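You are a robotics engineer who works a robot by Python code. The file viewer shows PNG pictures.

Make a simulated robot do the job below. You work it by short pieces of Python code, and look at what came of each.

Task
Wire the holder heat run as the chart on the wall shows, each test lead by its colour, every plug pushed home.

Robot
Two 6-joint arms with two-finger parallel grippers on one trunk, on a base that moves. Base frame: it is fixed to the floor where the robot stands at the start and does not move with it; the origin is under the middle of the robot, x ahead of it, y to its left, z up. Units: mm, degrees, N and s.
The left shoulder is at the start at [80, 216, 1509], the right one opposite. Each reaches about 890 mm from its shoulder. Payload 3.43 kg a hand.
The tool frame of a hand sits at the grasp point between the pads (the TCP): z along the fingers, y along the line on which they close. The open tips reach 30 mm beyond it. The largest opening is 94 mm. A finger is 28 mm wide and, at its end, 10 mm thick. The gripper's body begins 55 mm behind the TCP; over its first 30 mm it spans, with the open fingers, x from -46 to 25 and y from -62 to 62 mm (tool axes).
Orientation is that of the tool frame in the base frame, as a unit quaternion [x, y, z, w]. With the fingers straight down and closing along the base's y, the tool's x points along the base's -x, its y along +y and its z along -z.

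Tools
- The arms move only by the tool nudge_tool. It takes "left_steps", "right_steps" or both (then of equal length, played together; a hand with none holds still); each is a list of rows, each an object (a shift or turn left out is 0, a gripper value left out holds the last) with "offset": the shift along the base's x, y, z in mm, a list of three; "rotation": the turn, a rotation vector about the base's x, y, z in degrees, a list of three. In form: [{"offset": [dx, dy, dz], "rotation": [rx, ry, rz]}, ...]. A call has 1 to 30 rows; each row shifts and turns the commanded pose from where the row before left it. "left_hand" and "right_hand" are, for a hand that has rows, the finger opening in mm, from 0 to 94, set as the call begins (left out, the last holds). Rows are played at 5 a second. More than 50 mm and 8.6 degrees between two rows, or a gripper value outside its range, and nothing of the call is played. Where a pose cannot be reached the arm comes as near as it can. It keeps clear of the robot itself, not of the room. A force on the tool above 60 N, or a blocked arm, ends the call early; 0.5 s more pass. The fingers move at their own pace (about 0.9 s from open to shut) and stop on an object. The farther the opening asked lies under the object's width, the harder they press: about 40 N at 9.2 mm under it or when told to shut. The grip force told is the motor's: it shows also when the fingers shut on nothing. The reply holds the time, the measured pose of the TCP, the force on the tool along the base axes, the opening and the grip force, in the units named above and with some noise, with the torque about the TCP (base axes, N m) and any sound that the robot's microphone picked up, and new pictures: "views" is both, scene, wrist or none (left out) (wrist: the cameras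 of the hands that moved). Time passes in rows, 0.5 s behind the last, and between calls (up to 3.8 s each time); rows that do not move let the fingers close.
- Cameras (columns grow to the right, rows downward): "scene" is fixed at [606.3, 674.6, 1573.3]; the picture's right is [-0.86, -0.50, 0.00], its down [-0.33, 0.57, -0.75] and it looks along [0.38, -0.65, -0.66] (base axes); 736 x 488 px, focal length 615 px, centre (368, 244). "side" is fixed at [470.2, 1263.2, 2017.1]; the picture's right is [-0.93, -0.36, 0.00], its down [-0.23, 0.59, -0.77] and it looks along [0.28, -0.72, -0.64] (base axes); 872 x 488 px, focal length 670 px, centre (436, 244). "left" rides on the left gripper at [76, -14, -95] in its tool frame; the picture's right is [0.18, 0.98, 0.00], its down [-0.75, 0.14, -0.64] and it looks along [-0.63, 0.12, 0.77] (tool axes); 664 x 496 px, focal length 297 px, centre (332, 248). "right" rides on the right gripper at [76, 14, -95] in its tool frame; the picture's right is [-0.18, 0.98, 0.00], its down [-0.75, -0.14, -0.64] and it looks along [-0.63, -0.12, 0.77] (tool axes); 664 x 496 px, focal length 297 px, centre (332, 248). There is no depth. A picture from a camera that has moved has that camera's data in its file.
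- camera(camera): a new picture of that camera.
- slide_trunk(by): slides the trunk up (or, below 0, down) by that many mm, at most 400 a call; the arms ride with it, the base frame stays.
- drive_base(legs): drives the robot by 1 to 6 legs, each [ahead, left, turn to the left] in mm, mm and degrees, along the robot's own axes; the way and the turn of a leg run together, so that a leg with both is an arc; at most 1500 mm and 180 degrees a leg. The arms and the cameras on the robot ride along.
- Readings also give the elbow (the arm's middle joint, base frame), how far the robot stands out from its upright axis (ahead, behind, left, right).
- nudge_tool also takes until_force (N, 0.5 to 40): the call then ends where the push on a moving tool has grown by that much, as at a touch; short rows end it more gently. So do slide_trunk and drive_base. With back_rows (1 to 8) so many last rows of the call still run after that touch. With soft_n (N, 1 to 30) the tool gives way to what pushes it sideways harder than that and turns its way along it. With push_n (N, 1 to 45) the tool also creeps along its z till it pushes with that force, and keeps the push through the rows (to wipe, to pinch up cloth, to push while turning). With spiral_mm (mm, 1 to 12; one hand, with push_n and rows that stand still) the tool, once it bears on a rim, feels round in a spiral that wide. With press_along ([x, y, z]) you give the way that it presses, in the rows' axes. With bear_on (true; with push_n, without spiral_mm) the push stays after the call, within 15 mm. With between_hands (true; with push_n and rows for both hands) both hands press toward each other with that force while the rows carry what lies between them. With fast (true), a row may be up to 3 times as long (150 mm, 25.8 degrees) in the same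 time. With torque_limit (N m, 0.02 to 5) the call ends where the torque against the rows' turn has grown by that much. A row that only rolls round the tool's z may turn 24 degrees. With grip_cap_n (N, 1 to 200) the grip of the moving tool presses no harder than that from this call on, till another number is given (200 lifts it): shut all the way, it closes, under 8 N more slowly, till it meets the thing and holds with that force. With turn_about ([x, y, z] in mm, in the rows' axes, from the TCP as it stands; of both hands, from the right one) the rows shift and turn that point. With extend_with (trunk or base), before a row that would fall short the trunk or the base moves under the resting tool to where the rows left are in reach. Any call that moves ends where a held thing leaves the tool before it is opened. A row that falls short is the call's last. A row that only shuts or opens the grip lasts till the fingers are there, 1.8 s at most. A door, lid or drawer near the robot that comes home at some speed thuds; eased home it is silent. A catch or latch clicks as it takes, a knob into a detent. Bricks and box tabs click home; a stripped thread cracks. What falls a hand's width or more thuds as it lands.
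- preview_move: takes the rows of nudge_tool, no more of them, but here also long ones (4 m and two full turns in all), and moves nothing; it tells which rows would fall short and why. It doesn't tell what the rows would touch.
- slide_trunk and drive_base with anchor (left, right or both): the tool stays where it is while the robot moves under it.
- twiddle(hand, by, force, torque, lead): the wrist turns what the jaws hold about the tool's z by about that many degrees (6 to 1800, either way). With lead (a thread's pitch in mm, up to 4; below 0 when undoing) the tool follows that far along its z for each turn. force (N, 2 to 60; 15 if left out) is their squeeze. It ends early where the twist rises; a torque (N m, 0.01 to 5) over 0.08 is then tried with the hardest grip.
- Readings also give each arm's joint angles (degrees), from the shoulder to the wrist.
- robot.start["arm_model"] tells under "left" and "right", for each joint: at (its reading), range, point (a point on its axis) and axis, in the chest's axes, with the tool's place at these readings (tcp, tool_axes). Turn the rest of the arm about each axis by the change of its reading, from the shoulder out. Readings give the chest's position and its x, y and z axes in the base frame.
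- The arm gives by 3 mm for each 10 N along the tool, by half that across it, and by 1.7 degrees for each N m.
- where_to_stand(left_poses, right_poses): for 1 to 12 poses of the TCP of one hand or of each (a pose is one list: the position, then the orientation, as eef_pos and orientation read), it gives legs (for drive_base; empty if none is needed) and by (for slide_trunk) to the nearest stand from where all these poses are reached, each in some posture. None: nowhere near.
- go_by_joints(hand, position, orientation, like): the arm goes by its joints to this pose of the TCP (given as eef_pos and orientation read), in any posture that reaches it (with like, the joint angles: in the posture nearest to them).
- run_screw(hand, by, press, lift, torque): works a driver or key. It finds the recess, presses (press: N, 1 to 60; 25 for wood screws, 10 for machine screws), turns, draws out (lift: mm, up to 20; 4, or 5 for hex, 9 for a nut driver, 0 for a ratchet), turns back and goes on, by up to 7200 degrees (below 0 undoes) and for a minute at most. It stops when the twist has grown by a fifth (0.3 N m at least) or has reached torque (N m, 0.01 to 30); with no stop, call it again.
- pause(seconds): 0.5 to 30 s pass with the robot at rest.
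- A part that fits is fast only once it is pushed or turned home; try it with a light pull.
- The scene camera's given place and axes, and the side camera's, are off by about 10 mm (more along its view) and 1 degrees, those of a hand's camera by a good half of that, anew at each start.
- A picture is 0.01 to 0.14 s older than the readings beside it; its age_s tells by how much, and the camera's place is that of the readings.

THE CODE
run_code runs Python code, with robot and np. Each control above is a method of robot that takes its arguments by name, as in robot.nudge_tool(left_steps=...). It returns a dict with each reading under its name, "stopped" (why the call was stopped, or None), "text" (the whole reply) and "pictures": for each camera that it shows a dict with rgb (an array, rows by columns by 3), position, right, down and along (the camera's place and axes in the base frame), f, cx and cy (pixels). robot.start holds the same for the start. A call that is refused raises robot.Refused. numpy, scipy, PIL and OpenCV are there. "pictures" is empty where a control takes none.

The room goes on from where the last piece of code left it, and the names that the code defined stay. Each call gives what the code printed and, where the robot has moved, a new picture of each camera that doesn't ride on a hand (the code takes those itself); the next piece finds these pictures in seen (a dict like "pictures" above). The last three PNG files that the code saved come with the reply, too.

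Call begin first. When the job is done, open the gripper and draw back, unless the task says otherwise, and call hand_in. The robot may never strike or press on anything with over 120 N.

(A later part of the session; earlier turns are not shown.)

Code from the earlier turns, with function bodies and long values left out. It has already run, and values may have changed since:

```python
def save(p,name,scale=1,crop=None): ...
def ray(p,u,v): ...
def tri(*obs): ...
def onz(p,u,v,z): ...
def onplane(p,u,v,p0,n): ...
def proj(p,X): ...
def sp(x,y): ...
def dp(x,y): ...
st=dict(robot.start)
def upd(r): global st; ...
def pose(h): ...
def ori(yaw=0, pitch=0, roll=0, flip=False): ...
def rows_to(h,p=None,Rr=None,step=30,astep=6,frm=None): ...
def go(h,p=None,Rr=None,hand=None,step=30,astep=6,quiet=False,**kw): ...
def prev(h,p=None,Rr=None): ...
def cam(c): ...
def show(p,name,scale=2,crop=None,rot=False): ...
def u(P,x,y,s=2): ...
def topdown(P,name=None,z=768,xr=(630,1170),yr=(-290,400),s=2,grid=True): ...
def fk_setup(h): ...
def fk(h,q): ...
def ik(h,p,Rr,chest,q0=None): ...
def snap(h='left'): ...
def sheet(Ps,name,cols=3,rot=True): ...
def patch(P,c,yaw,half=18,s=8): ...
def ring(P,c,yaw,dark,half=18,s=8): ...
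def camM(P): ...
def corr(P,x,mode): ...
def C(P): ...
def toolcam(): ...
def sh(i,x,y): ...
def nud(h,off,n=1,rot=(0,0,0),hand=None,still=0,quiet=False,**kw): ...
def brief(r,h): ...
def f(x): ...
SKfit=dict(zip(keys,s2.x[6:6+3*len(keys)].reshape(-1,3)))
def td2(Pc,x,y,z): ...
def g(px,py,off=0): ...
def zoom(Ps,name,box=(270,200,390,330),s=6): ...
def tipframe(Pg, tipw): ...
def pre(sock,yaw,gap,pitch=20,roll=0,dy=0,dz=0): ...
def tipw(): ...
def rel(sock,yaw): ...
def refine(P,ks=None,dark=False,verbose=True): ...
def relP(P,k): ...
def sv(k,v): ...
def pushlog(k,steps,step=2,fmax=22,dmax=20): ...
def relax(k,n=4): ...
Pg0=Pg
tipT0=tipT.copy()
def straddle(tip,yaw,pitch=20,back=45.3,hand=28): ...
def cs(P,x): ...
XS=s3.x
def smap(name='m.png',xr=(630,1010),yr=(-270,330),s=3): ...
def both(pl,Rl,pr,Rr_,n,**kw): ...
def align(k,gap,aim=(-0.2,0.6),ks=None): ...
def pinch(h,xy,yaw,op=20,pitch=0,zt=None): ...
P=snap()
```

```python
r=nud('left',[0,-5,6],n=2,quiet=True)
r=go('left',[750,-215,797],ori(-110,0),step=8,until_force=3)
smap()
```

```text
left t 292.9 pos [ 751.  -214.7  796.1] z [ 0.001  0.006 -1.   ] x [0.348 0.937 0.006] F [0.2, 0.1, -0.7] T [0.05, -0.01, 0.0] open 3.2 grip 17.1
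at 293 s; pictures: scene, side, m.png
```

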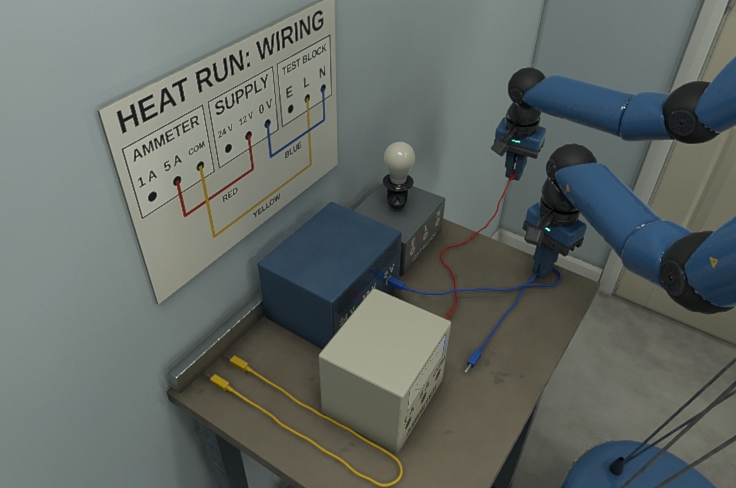

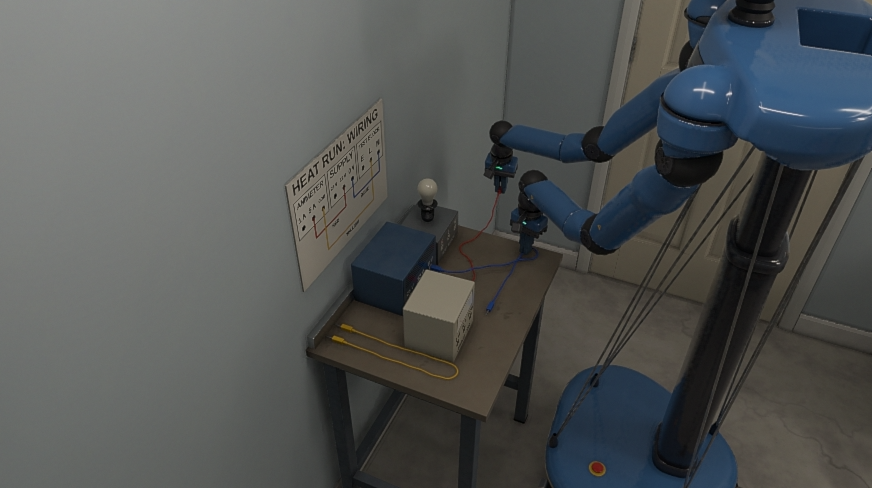

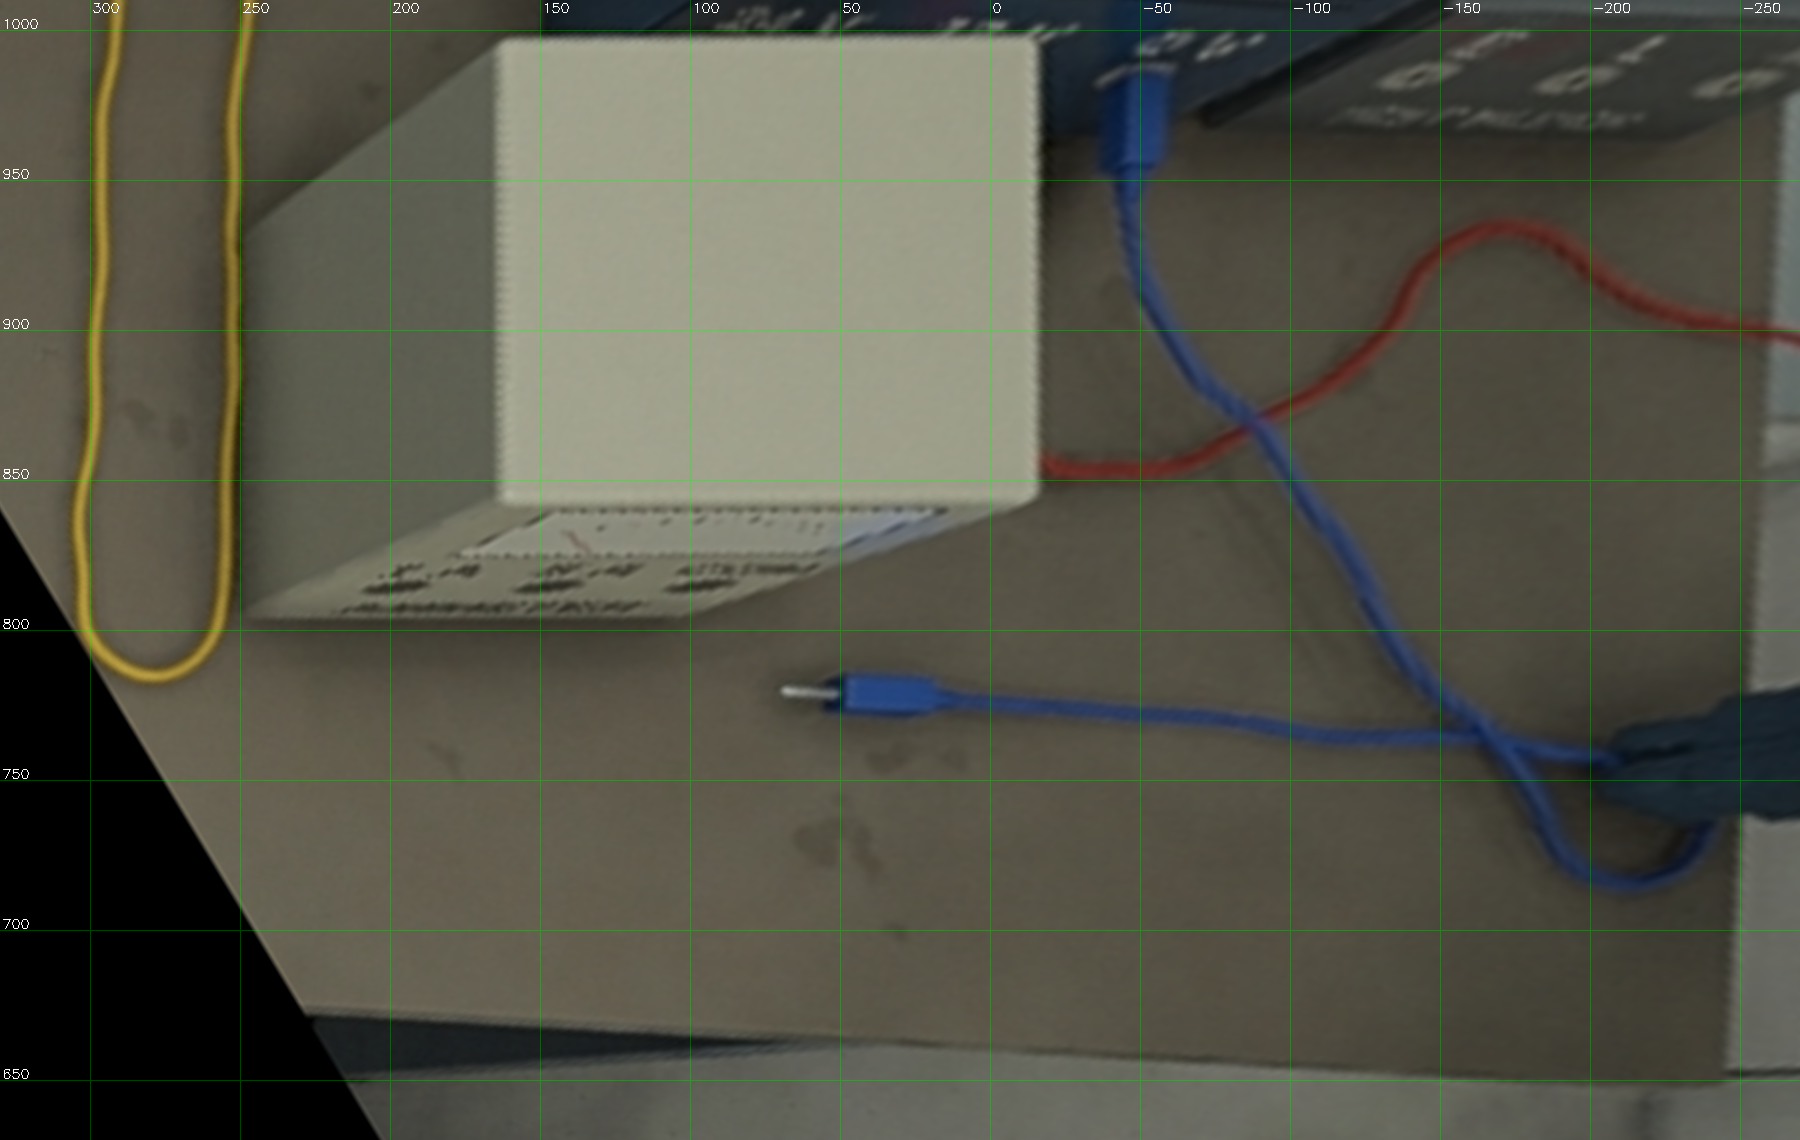

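```python
r=go('left',[755,-200,792],ori(-110,0),step=5,quiet=True)
r=nud('left',[0,0,0],hand=14,still=3,grip_cap_n=200,quiet=True)
r=nud('left',[0,5,60],n=4,quiet=True)
r=go('left',[760,-80,880],ori(-10,10),hand=34,quiet=True)
r=go('left',[765,0,880],ori(86,20),quiet=True)
r=go('left',[775,25,850],ori(86,20))
P=snap();show(P,'a.png',1.5,rot=True)
topdown(C(P),'b.png',z=768.5,xr=(750,810),yr=(0,100),s=10)
smap()
```

```text
left t 305.3 pos [775.6  25.3 850.6] z [ 0.019  0.349 -0.937] x [-0.067 -0.935 -0.349] F [-0.5, -0.2, 0.1] T [-0.03, -0.03, -0.02] open 34.3 grip 0.0
at 306 s; pictures: scene, side, a.png, b.png, m.png
```

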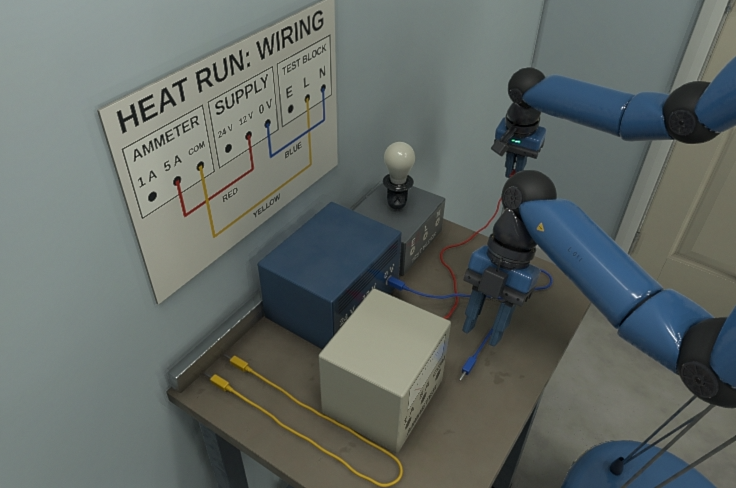

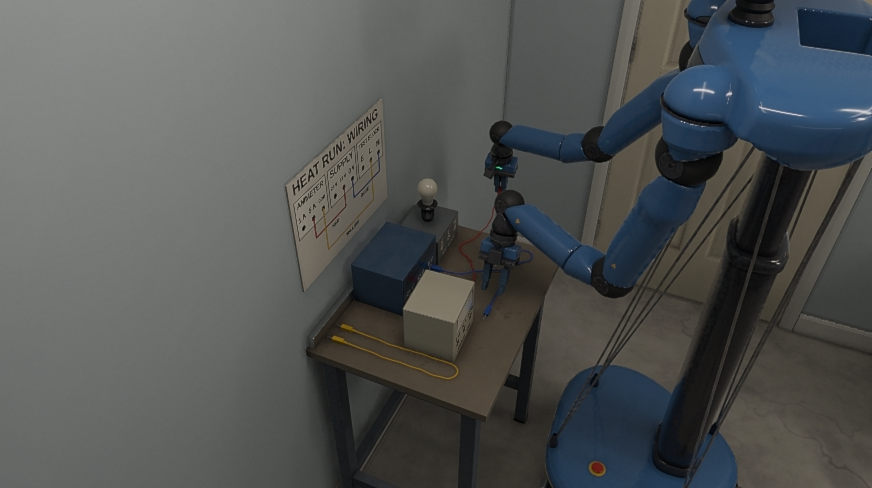

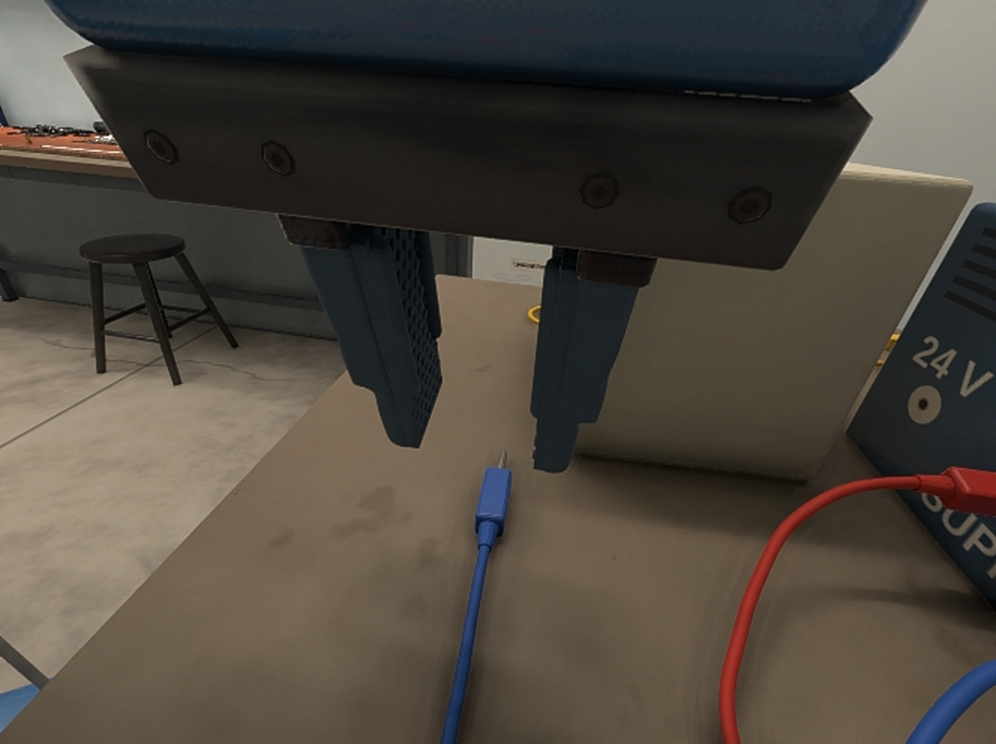

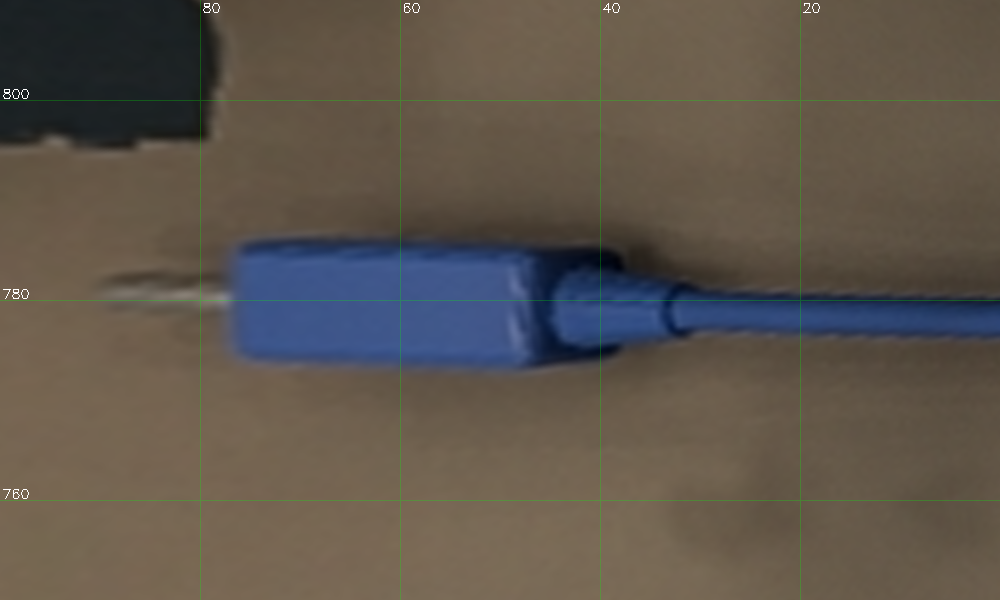

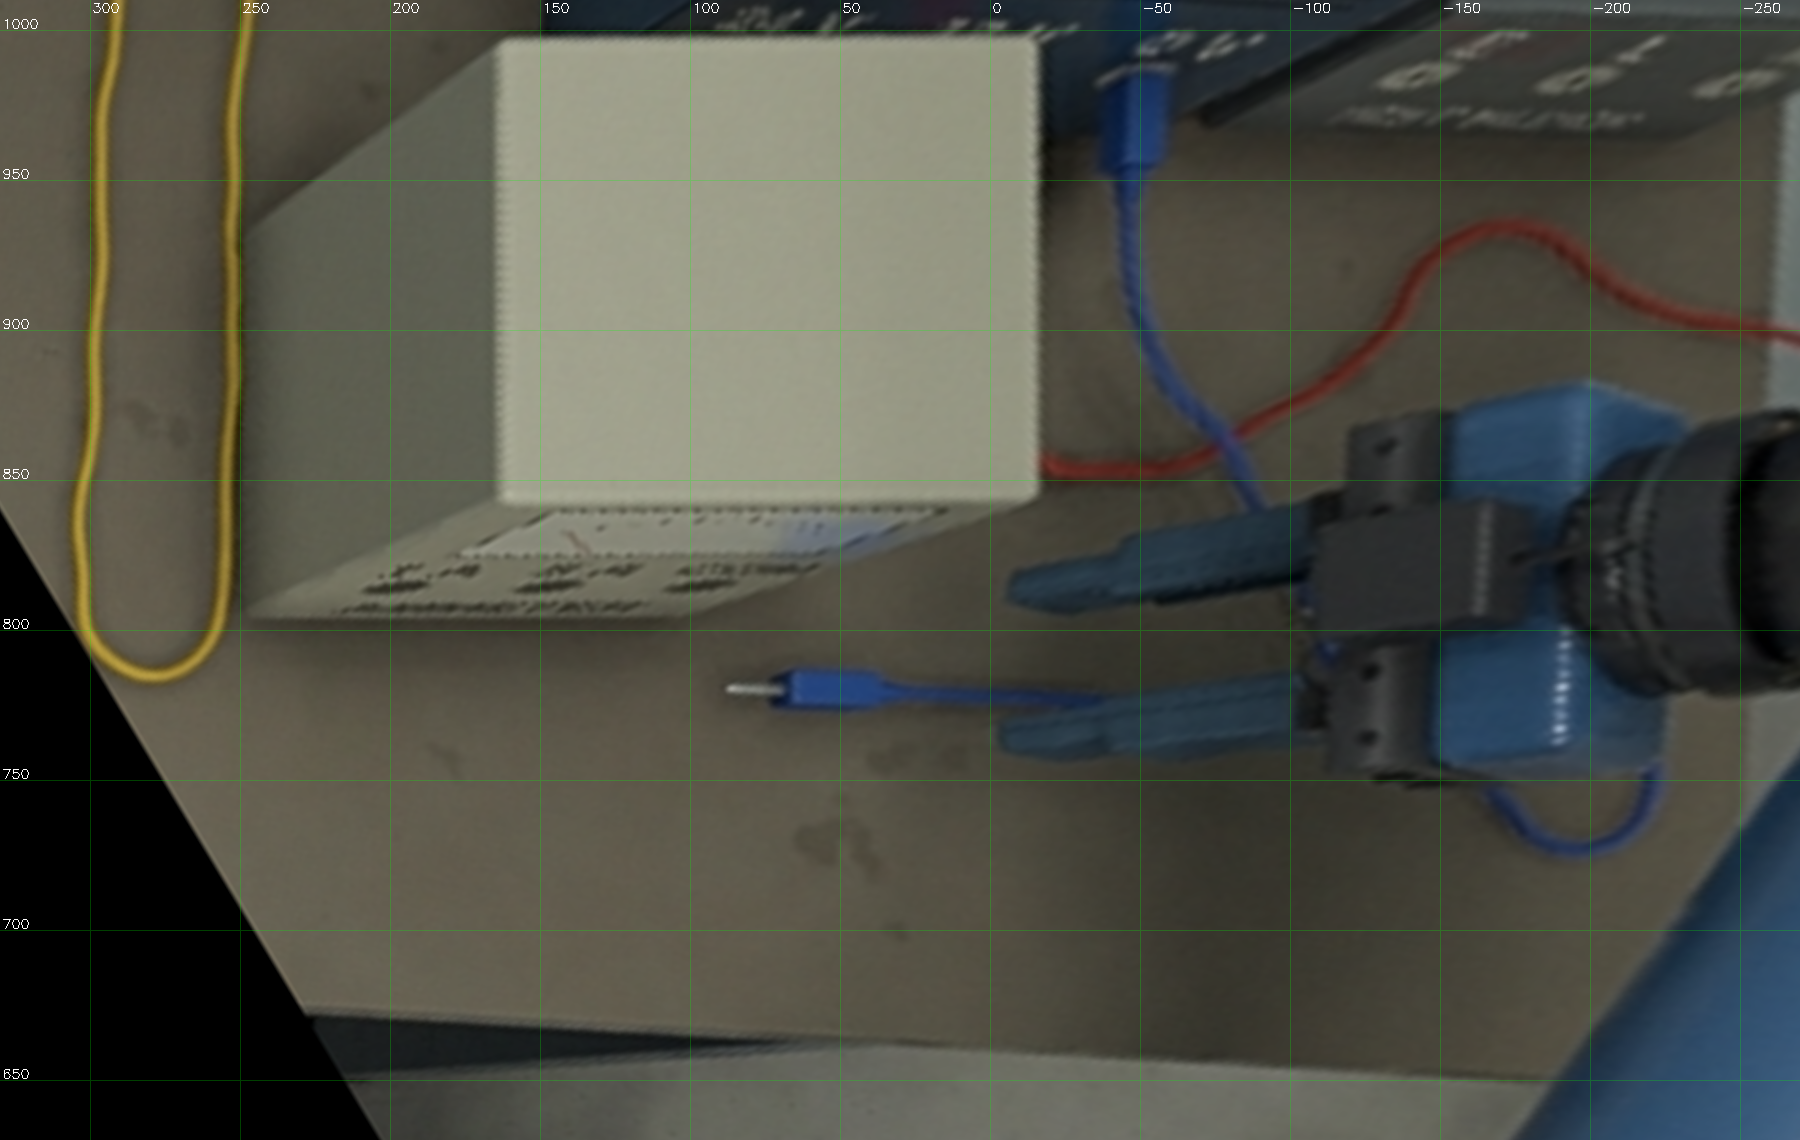

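```python
Ps=straddle([780.7,90.3],88.1,back=45.8)
r=nud('left',[0,0,0.4],quiet=True)
r=nud('left',[0,0,0],hand=0,still=3)
Pg=snap();tipT=tipT0.copy()
r=nud('left',[0,-10,40],n=4,quiet=True)
r=go('left',[800,-60,900],ori(60,20),step=10,astep=4,until_force=4,quiet=True)
r=go('left',[855,-170,880],ori(0,20),step=10,astep=4,until_force=4)
P=snap();zoom([Pg0,Pg,P],'z1.png',box=(290,230,360,320),s=8);show(P,'a.png',1.5,rot=True)
```

```text
left t 310.9 pos [778.1  43.7 793.6] z [ 0.011  0.337 -0.941] x [-0.031 -0.941 -0.337] F [-0.3, -0.8, 1.6] T [0.0, 0.0, 0.0] open 28.4 grip 0.0
   > stopped in row 9 (left hand): the force on the tool changed by as much as was asked; the commanded pose now lies on the row's line, as far along as the tool got
left t 313.2 pos [779.   42.9 793.1] z [ 0.014  0.341 -0.94 ] x [-0.022 -0.94  -0.341] F [-0.2, 0.4, 0.1] T [0.03, 0.01, 0.0] open 10.6 grip 39.6
   > left_mean force: [0.07, 0.18, 0.34]
   > right_mean force: [-0.1, -0.17, -0.1]
left t 325.4 pos [ 855.2 -169.9  877.2] z [ 0.341  0.003 -0.94 ] x [-0.94  -0.006 -0.341] F [0.3, -0.2, -0.3] T [0.04, 0.0, -0.03] open 10.7 grip 39.8
at 326 s; pictures: scene, side, z1.png, a.png
```

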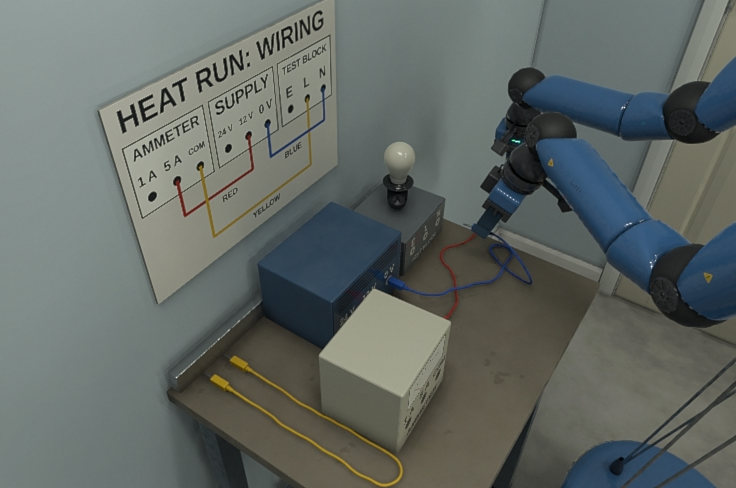

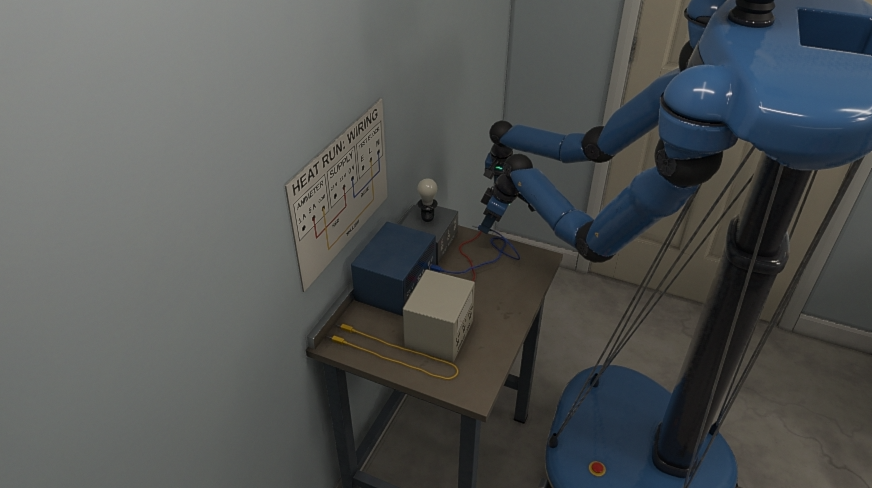

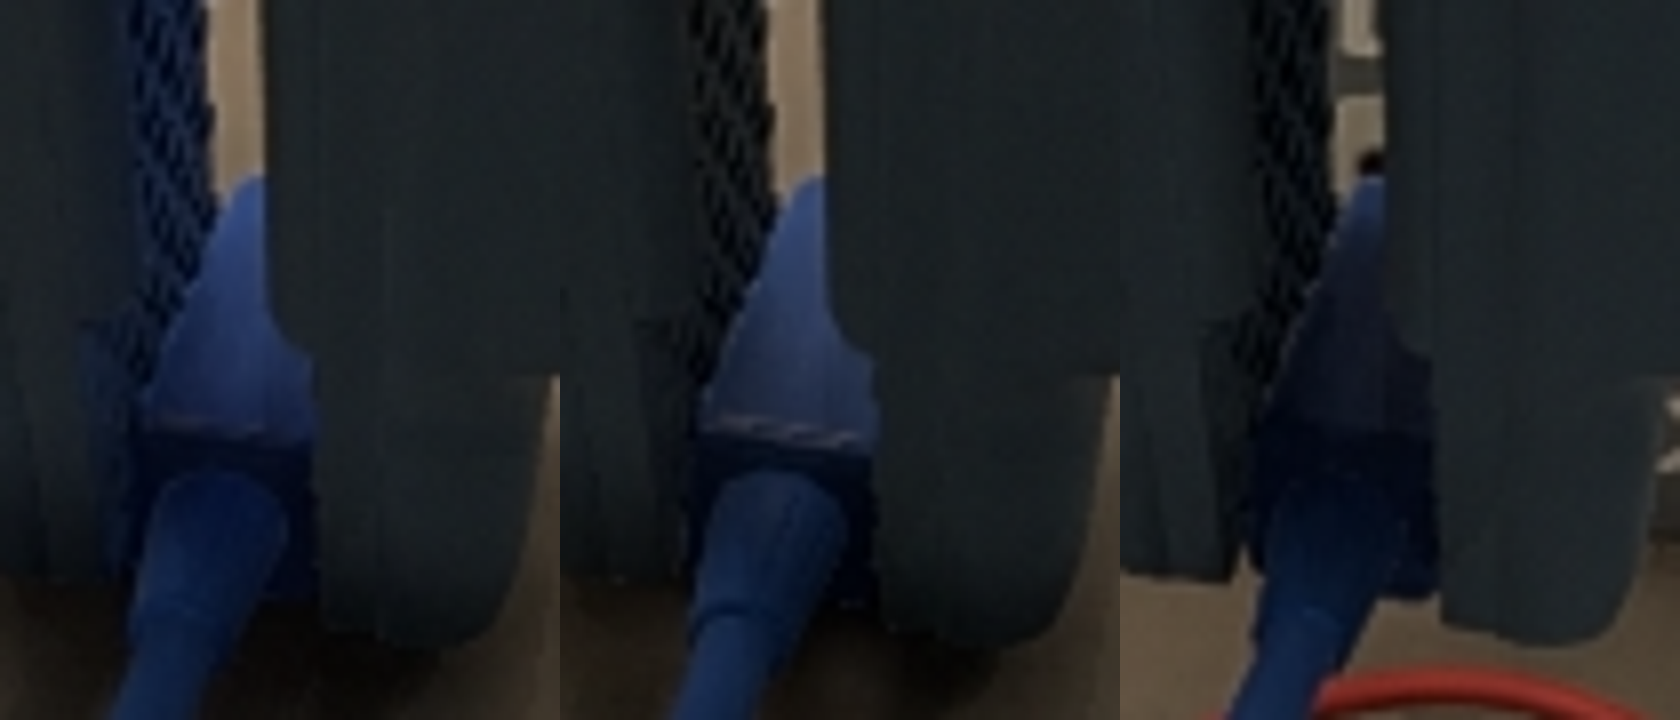

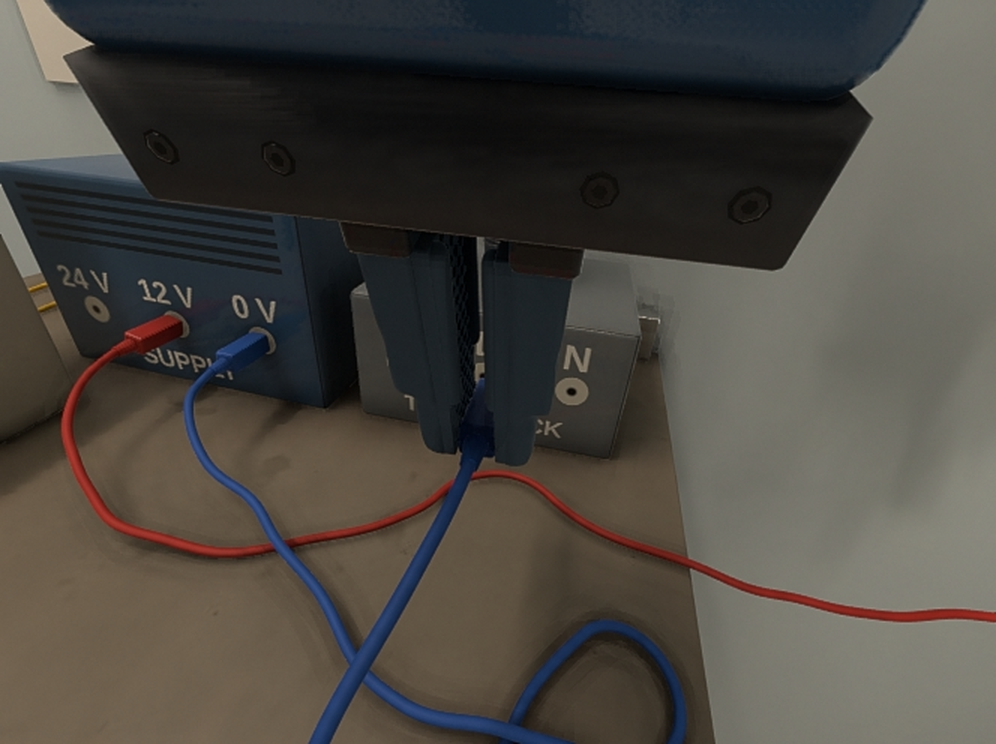

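```python
r=nud('left',[-10,-10,-10],n=2,quiet=True)
prev('right',[1025,-475,990],ori(-70,20))
r=go('right',[940,-470,900],ori(-80,15),step=8,until_force=2.5)
r=go('right',[1025,-475,990],ori(-70,20),step=8,until_force=2.5)
P=snap();show(P,'a.png',1.5,rot=True)
```

```text
every row is in reach
right t 331.4 pos [ 941.8 -469.   898.8] z [ 0.045 -0.255 -0.966] x [-0.17   0.951 -0.259] F [-2.3, -0.1, 0.7] T [0.0, 0.0, 0.01] open 10.5 grip 39.6
right t 336.8 pos [1022.6 -476.8  989.8] z [ 0.118 -0.323 -0.939] x [-0.32   0.883 -0.344] F [-0.2, 0.6, 0.2] T [-0.03, -0.02, -0.01] open 10.5 grip 39.9
at 337 s; pictures: scene, side, a.png
```

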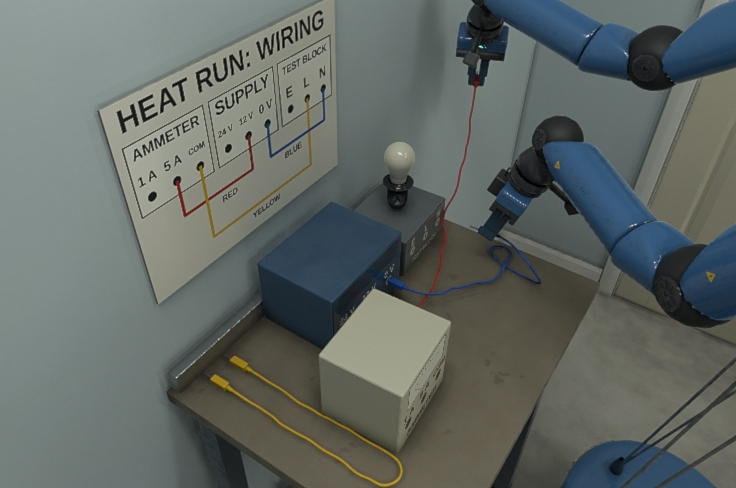

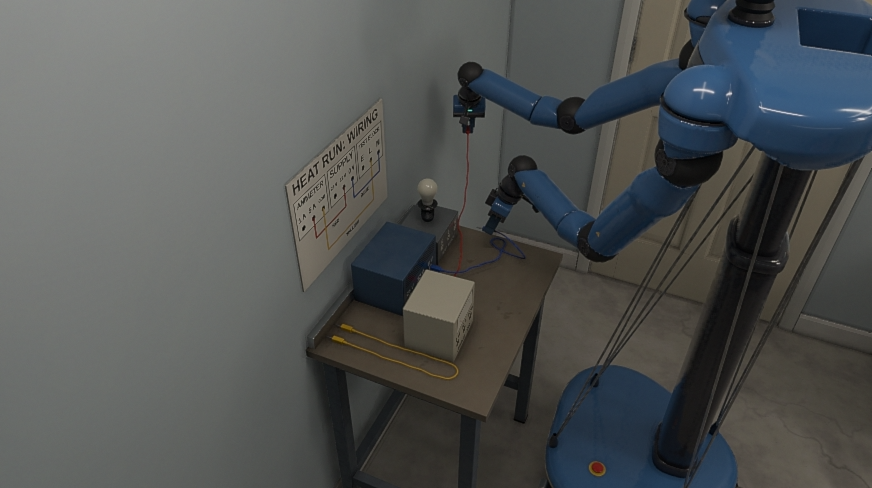

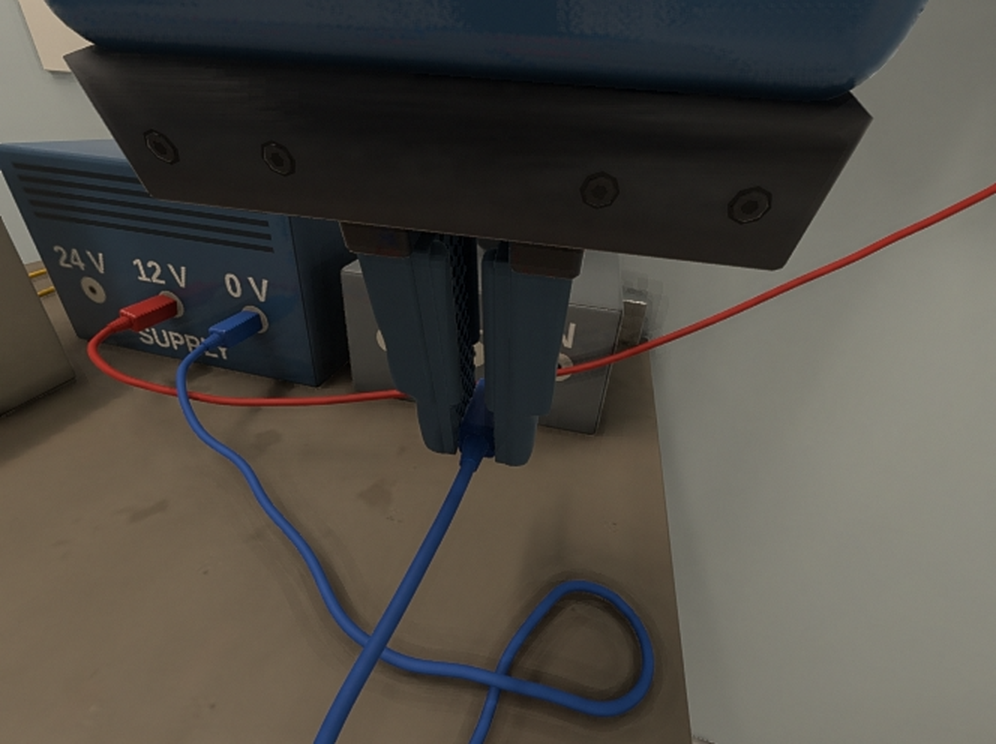

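```python
prev('right',[1045,-425,1110],ori(-55,50))
r=go('right',[1030,-410,1080],ori(-55,50),step=8,astep=3,until_force=2.5)
r=go('right',[1048,-420,1112],ori(-55,50),step=4,until_force=2.5)
P=snap();show(P,'a.png',1.5,rot=True);print(st['right_mean force'])
```

```text
every row is in reach
right t 342.3 pos [1030.8 -408.1 1080.2] z [ 0.436 -0.629 -0.644] x [-0.364  0.531 -0.765] F [0.1, 0.4, -0.7] T [-0.01, 0.02, 0.01] open 10.5 grip 40.3
right t 344.7 pos [1046.9 -421.1 1111.9] z [ 0.437 -0.623 -0.649] x [-0.37   0.533 -0.761] F [0.5, 0.8, -1.0] T [-0.01, 0.0, -0.01] open 10.5 grip 39.8
[-0.34, 0.51, -0.48]
at 345 s; pictures: scene, side, a.png
```

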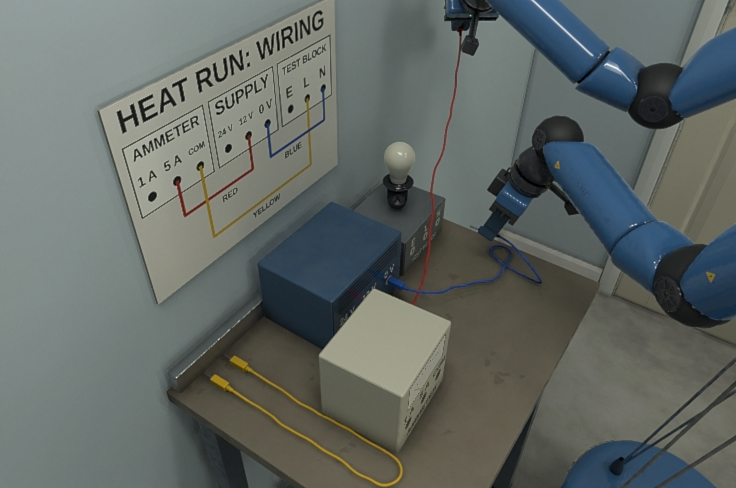

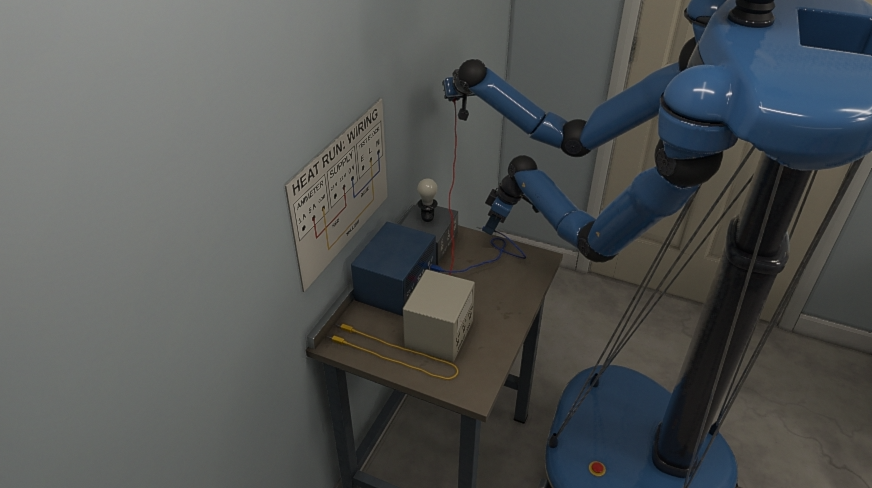

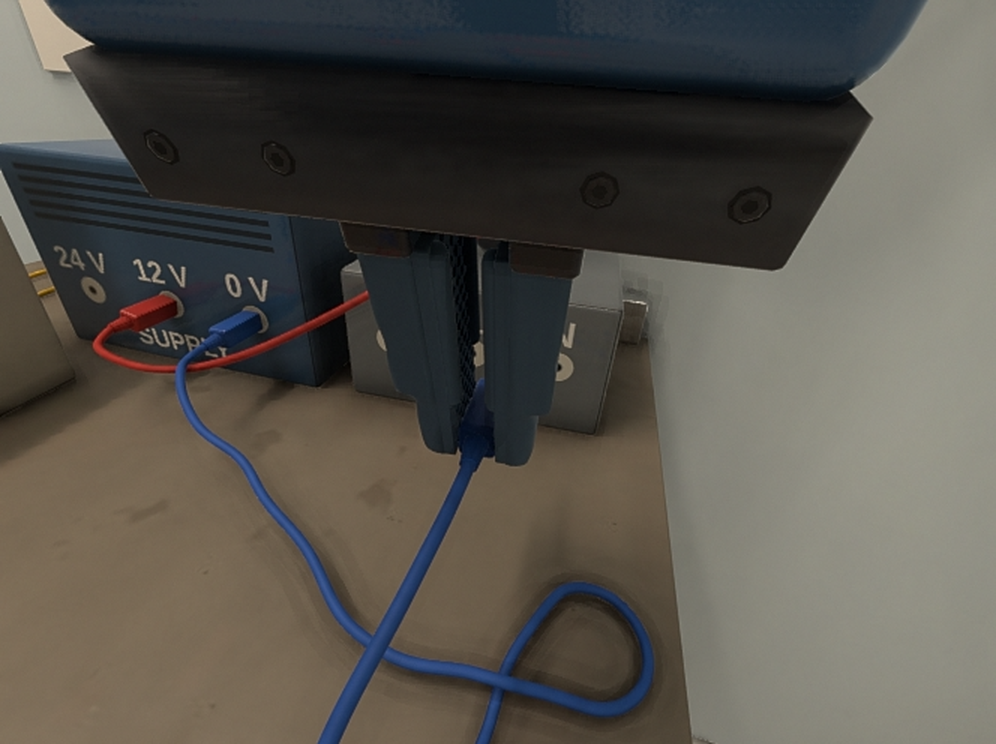

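```python
Sc=cs(cam('scene'),XS)
n_=np.cross([130,-405,0],[0,0,1])
for uv in [(420,290),(428,250),(432,200),(440,160),(452,110)]: print(onplane(Sc,*uv,[905,0,800],n_))
r=go('left',*pre(SKfit['N'],-1.9,45,dz=0.7),step=8,until_force=4)
r=go('left',*pre(SKfit['N'],-1.9,20,dz=0.7),step=6,until_force=3)
P,e=align('N',7,ks=['E','L','s24'])
show(P,'a.png',1.5,rot=True);print(st['right_mean force'])
```

```text
[918.7 -42.8 780. ]
[ 943.5 -120.   804.8]
[935.  -93.4 940.8]
[ 958.8 -167.6  970. ]
[1008.1 -321.2  980. ]
left t 347.5 pos [ 870.5 -194.5  831. ] z [ 0.337 -0.007 -0.941] x [-0.941  0.027 -0.337] F [0.0, 0.1, 0.2] T [0.01, 0.02, -0.02] open 10.7 grip 39.6
left t 349.0 pos [ 897.7 -200.7  833.5] z [ 0.34  -0.018 -0.94 ] x [-0.939  0.035 -0.341] F [-0.4, 0.5, -0.7] T [-0.01, -0.02, -0.01] open 10.7 grip 40.3
rings ['E'] corr [-0.14 -0.41 -0.8  -0.02  0.01 -0.  ] res 0.03
now [-18.46  -1.52   1.67] raw [-18.33  -1.1    2.47]
rings ['E'] corr [ 0.06  0.82  1.15  0.02 -0.01  0.01] res 0.05
then [-7.69 -0.02  0.53] raw [-7.73 -0.85 -0.63]
[0.12, 0.68, -0.32]
at 351 s; pictures: scene, side, a.png
```

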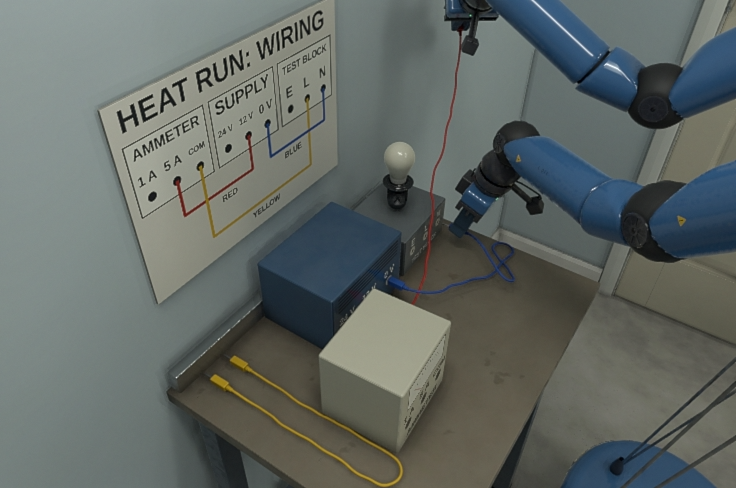

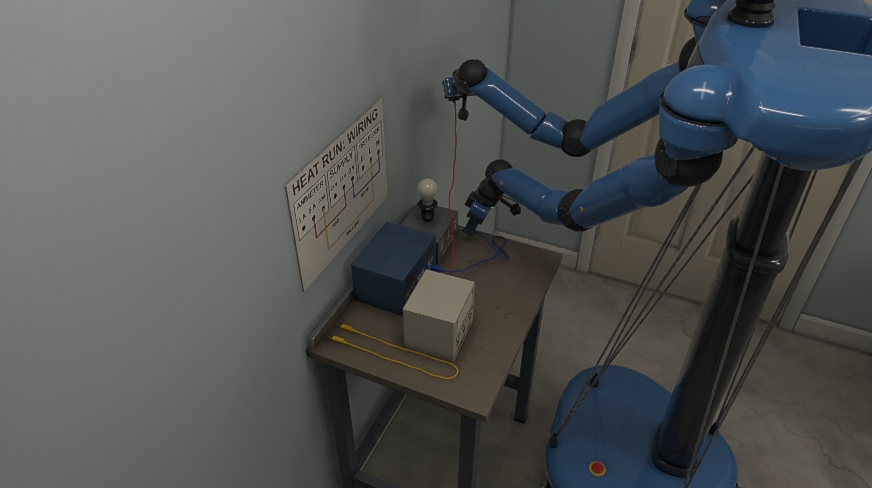

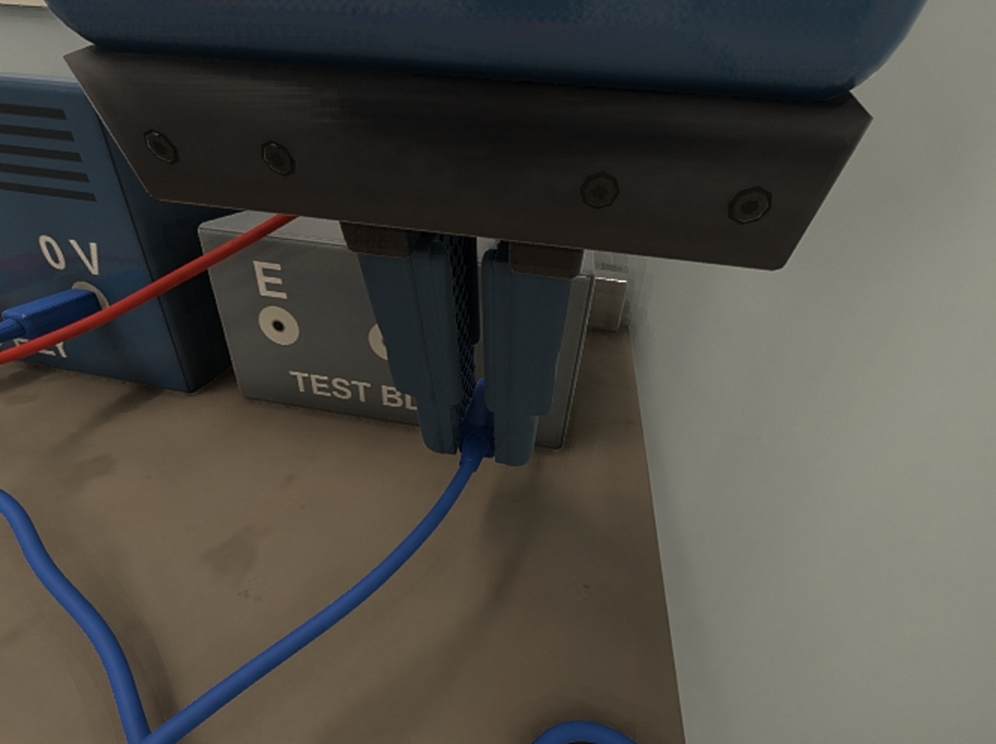

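```python
P,e=align('N',3.5,ks=['E','L'])
r=nud('left',sv('N',[9,0,0]),n=9,until_force=4)
P=snap();e=relP(refine(P,['E','L']),'N');print(e,relP(P,'N'),st['left_mean force'],st['right_mean force'])
if e[0]>3.5:
    P=pushlog('N',12,fmax=15.5);print(st['right_mean force'])
show(P,'a.png',1.5,rot=True)
```

```text
rings ['E'] corr [ 0.04  0.83  1.14  0.02 -0.01  0.01] res 0.05
now [-7.71 -0.01  0.53] raw [-7.73 -0.85 -0.63]
rings ['E'] corr [ 0.4  -0.27  0.37  0.01 -0.01 -0.01] res 0.02
then [-4.02 -1.1   1.75] raw [-4.43 -0.84  1.37]
left t 355.5 pos [ 923.4 -198.5  832.5] z [ 0.337 -0.016 -0.941] x [-0.941  0.032 -0.337] F [-3.1, 1.6, -2.0] T [0.06, 0.09, 0.07] open 10.7 grip 40.2
rings ['E'] corr [-0.13 -0.44 -0.79 -0.02  0.01 -0.  ] res 0.03
[5.77 0.34 0.09] [5.88 0.79 0.88] [-1.13, 2.21, -2.29] [-0.2, 0.06, 0.02]
[ 5.59 -0.77  0.87] [-3.2  2.6 -1.1] 10.7 []
[8.84 0.1  0.35] [-2.9  2.9 -1.6] 10.7 []
[10.15 -0.1   0.42] [-2.9  3.  -2.2] 10.7 []
[11.92  0.14  0.27] [-3.2  2.7 -1. ] 10.7 []
[11.61 -0.64  0.65] [-5.2  2.3 -1.2] 10.7 []
[12.52 -0.41  0.49] [-6.9  2.5 -0.4] 10.7 []
[13.5  -0.44  0.63] [-10.4   2.6  -0.5] 10.7 []
[16.62 -0.09  0.3 ] [-8.4  2.5 -0.3] 10.7 []
[17.86  0.02  0.15] [-8.9  2.3 -0.3] 10.7 ['heard: snap']
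[18.12 -0.25  0.34] [-15.3   3.7   3.2] 10.7 []
[ 1.911e+01  8.000e-02 -1.000e-02] [-15.4   2.5   1. ] 10.7 []
[20.65  0.46 -0.37] [-18.    0.5   2.7] 10.7 []
[0.03, 0.33, -0.64]
at 373 s; pictures: scene, side, a.png
```

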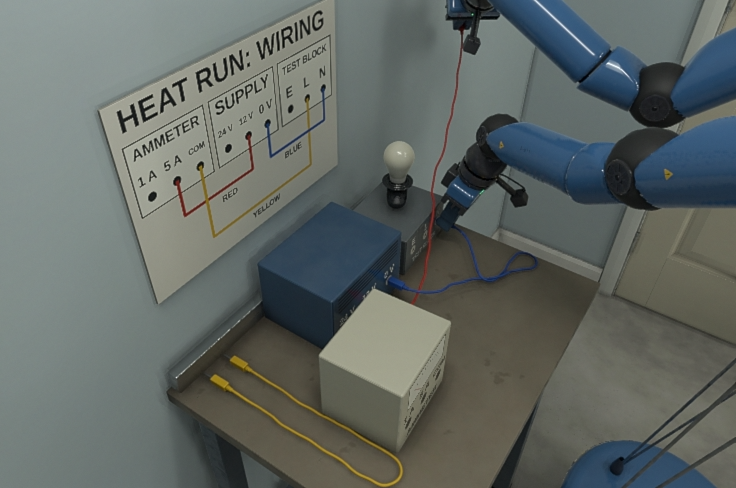

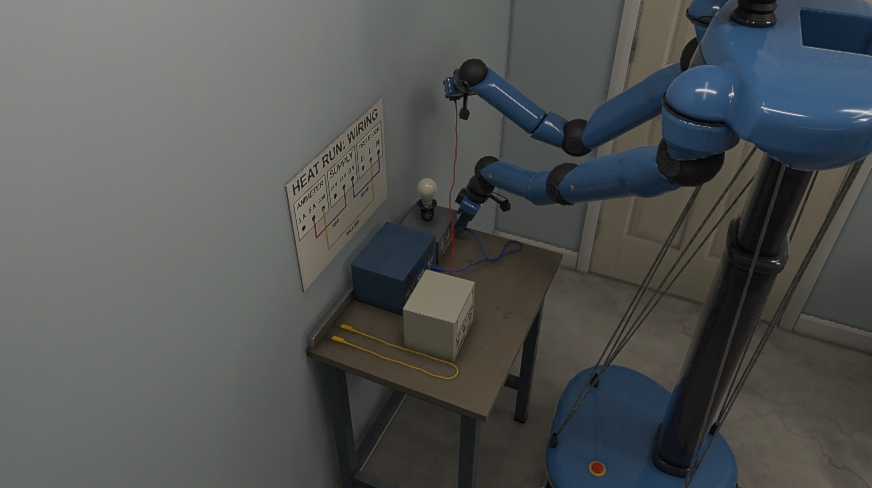

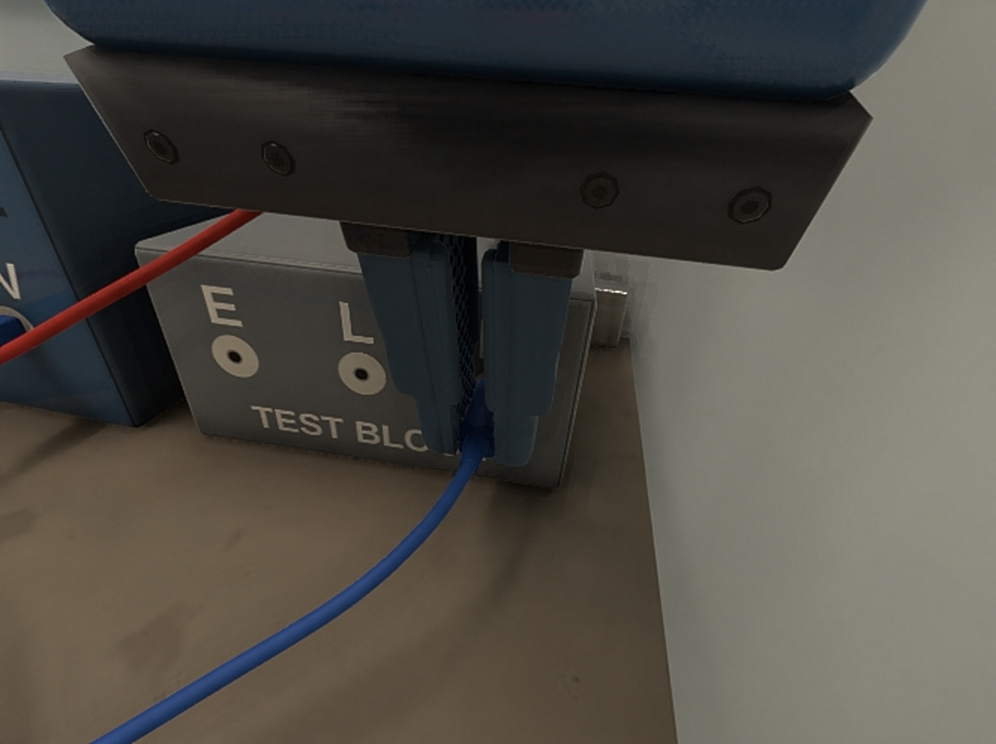

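```python
relax('N')
r=nud('left',[0,0,0],hand=28,still=3,quiet=True)
r=nud('left',[-28,0,32],n=5,until_force=4)
r=go('left',[840,-170,890],ori(-2,20),hand=60)
P=snap();show(P,'a.png',2,rot=True);W=[P]
r=go('left',[790,-100,930],ori(-15,10),hand=94)
P=snap();W.append(P)
smap()
```

```text
relax [-3.6, -2.79, -3.17]
relax [-2.2, -2.08, -3.07]
relax [-1.55, -2.31, -3.03]
relax [1.12, -3.33, -3.31]
left t 382.4 pos [ 911.5 -200.4  863.8] z [ 0.34  -0.017 -0.94 ] x [-0.939  0.04  -0.341] F [0.8, 0.4, -0.3] T [0.02, 0.0, 0.01] open 27.3 grip 0.1
left t 383.5 pos [ 837.1 -169.3  891.1] z [ 0.342 -0.013 -0.939] x [-0.939  0.03  -0.343] F [0.9, 0.1, -0.7] T [0.01, 0.02, -0.01] open 59.9 grip 0.1
left t 385.3 pos [791.2 -99.7 929.5] z [ 0.175 -0.045 -0.984] x [-0.951  0.251 -0.181] F [0.2, 0.5, 0.2] T [-0.02, 0.01, 0.01] open 93.9 grip 0.2
at 386 s; pictures: scene, side, a.png, m.png
```

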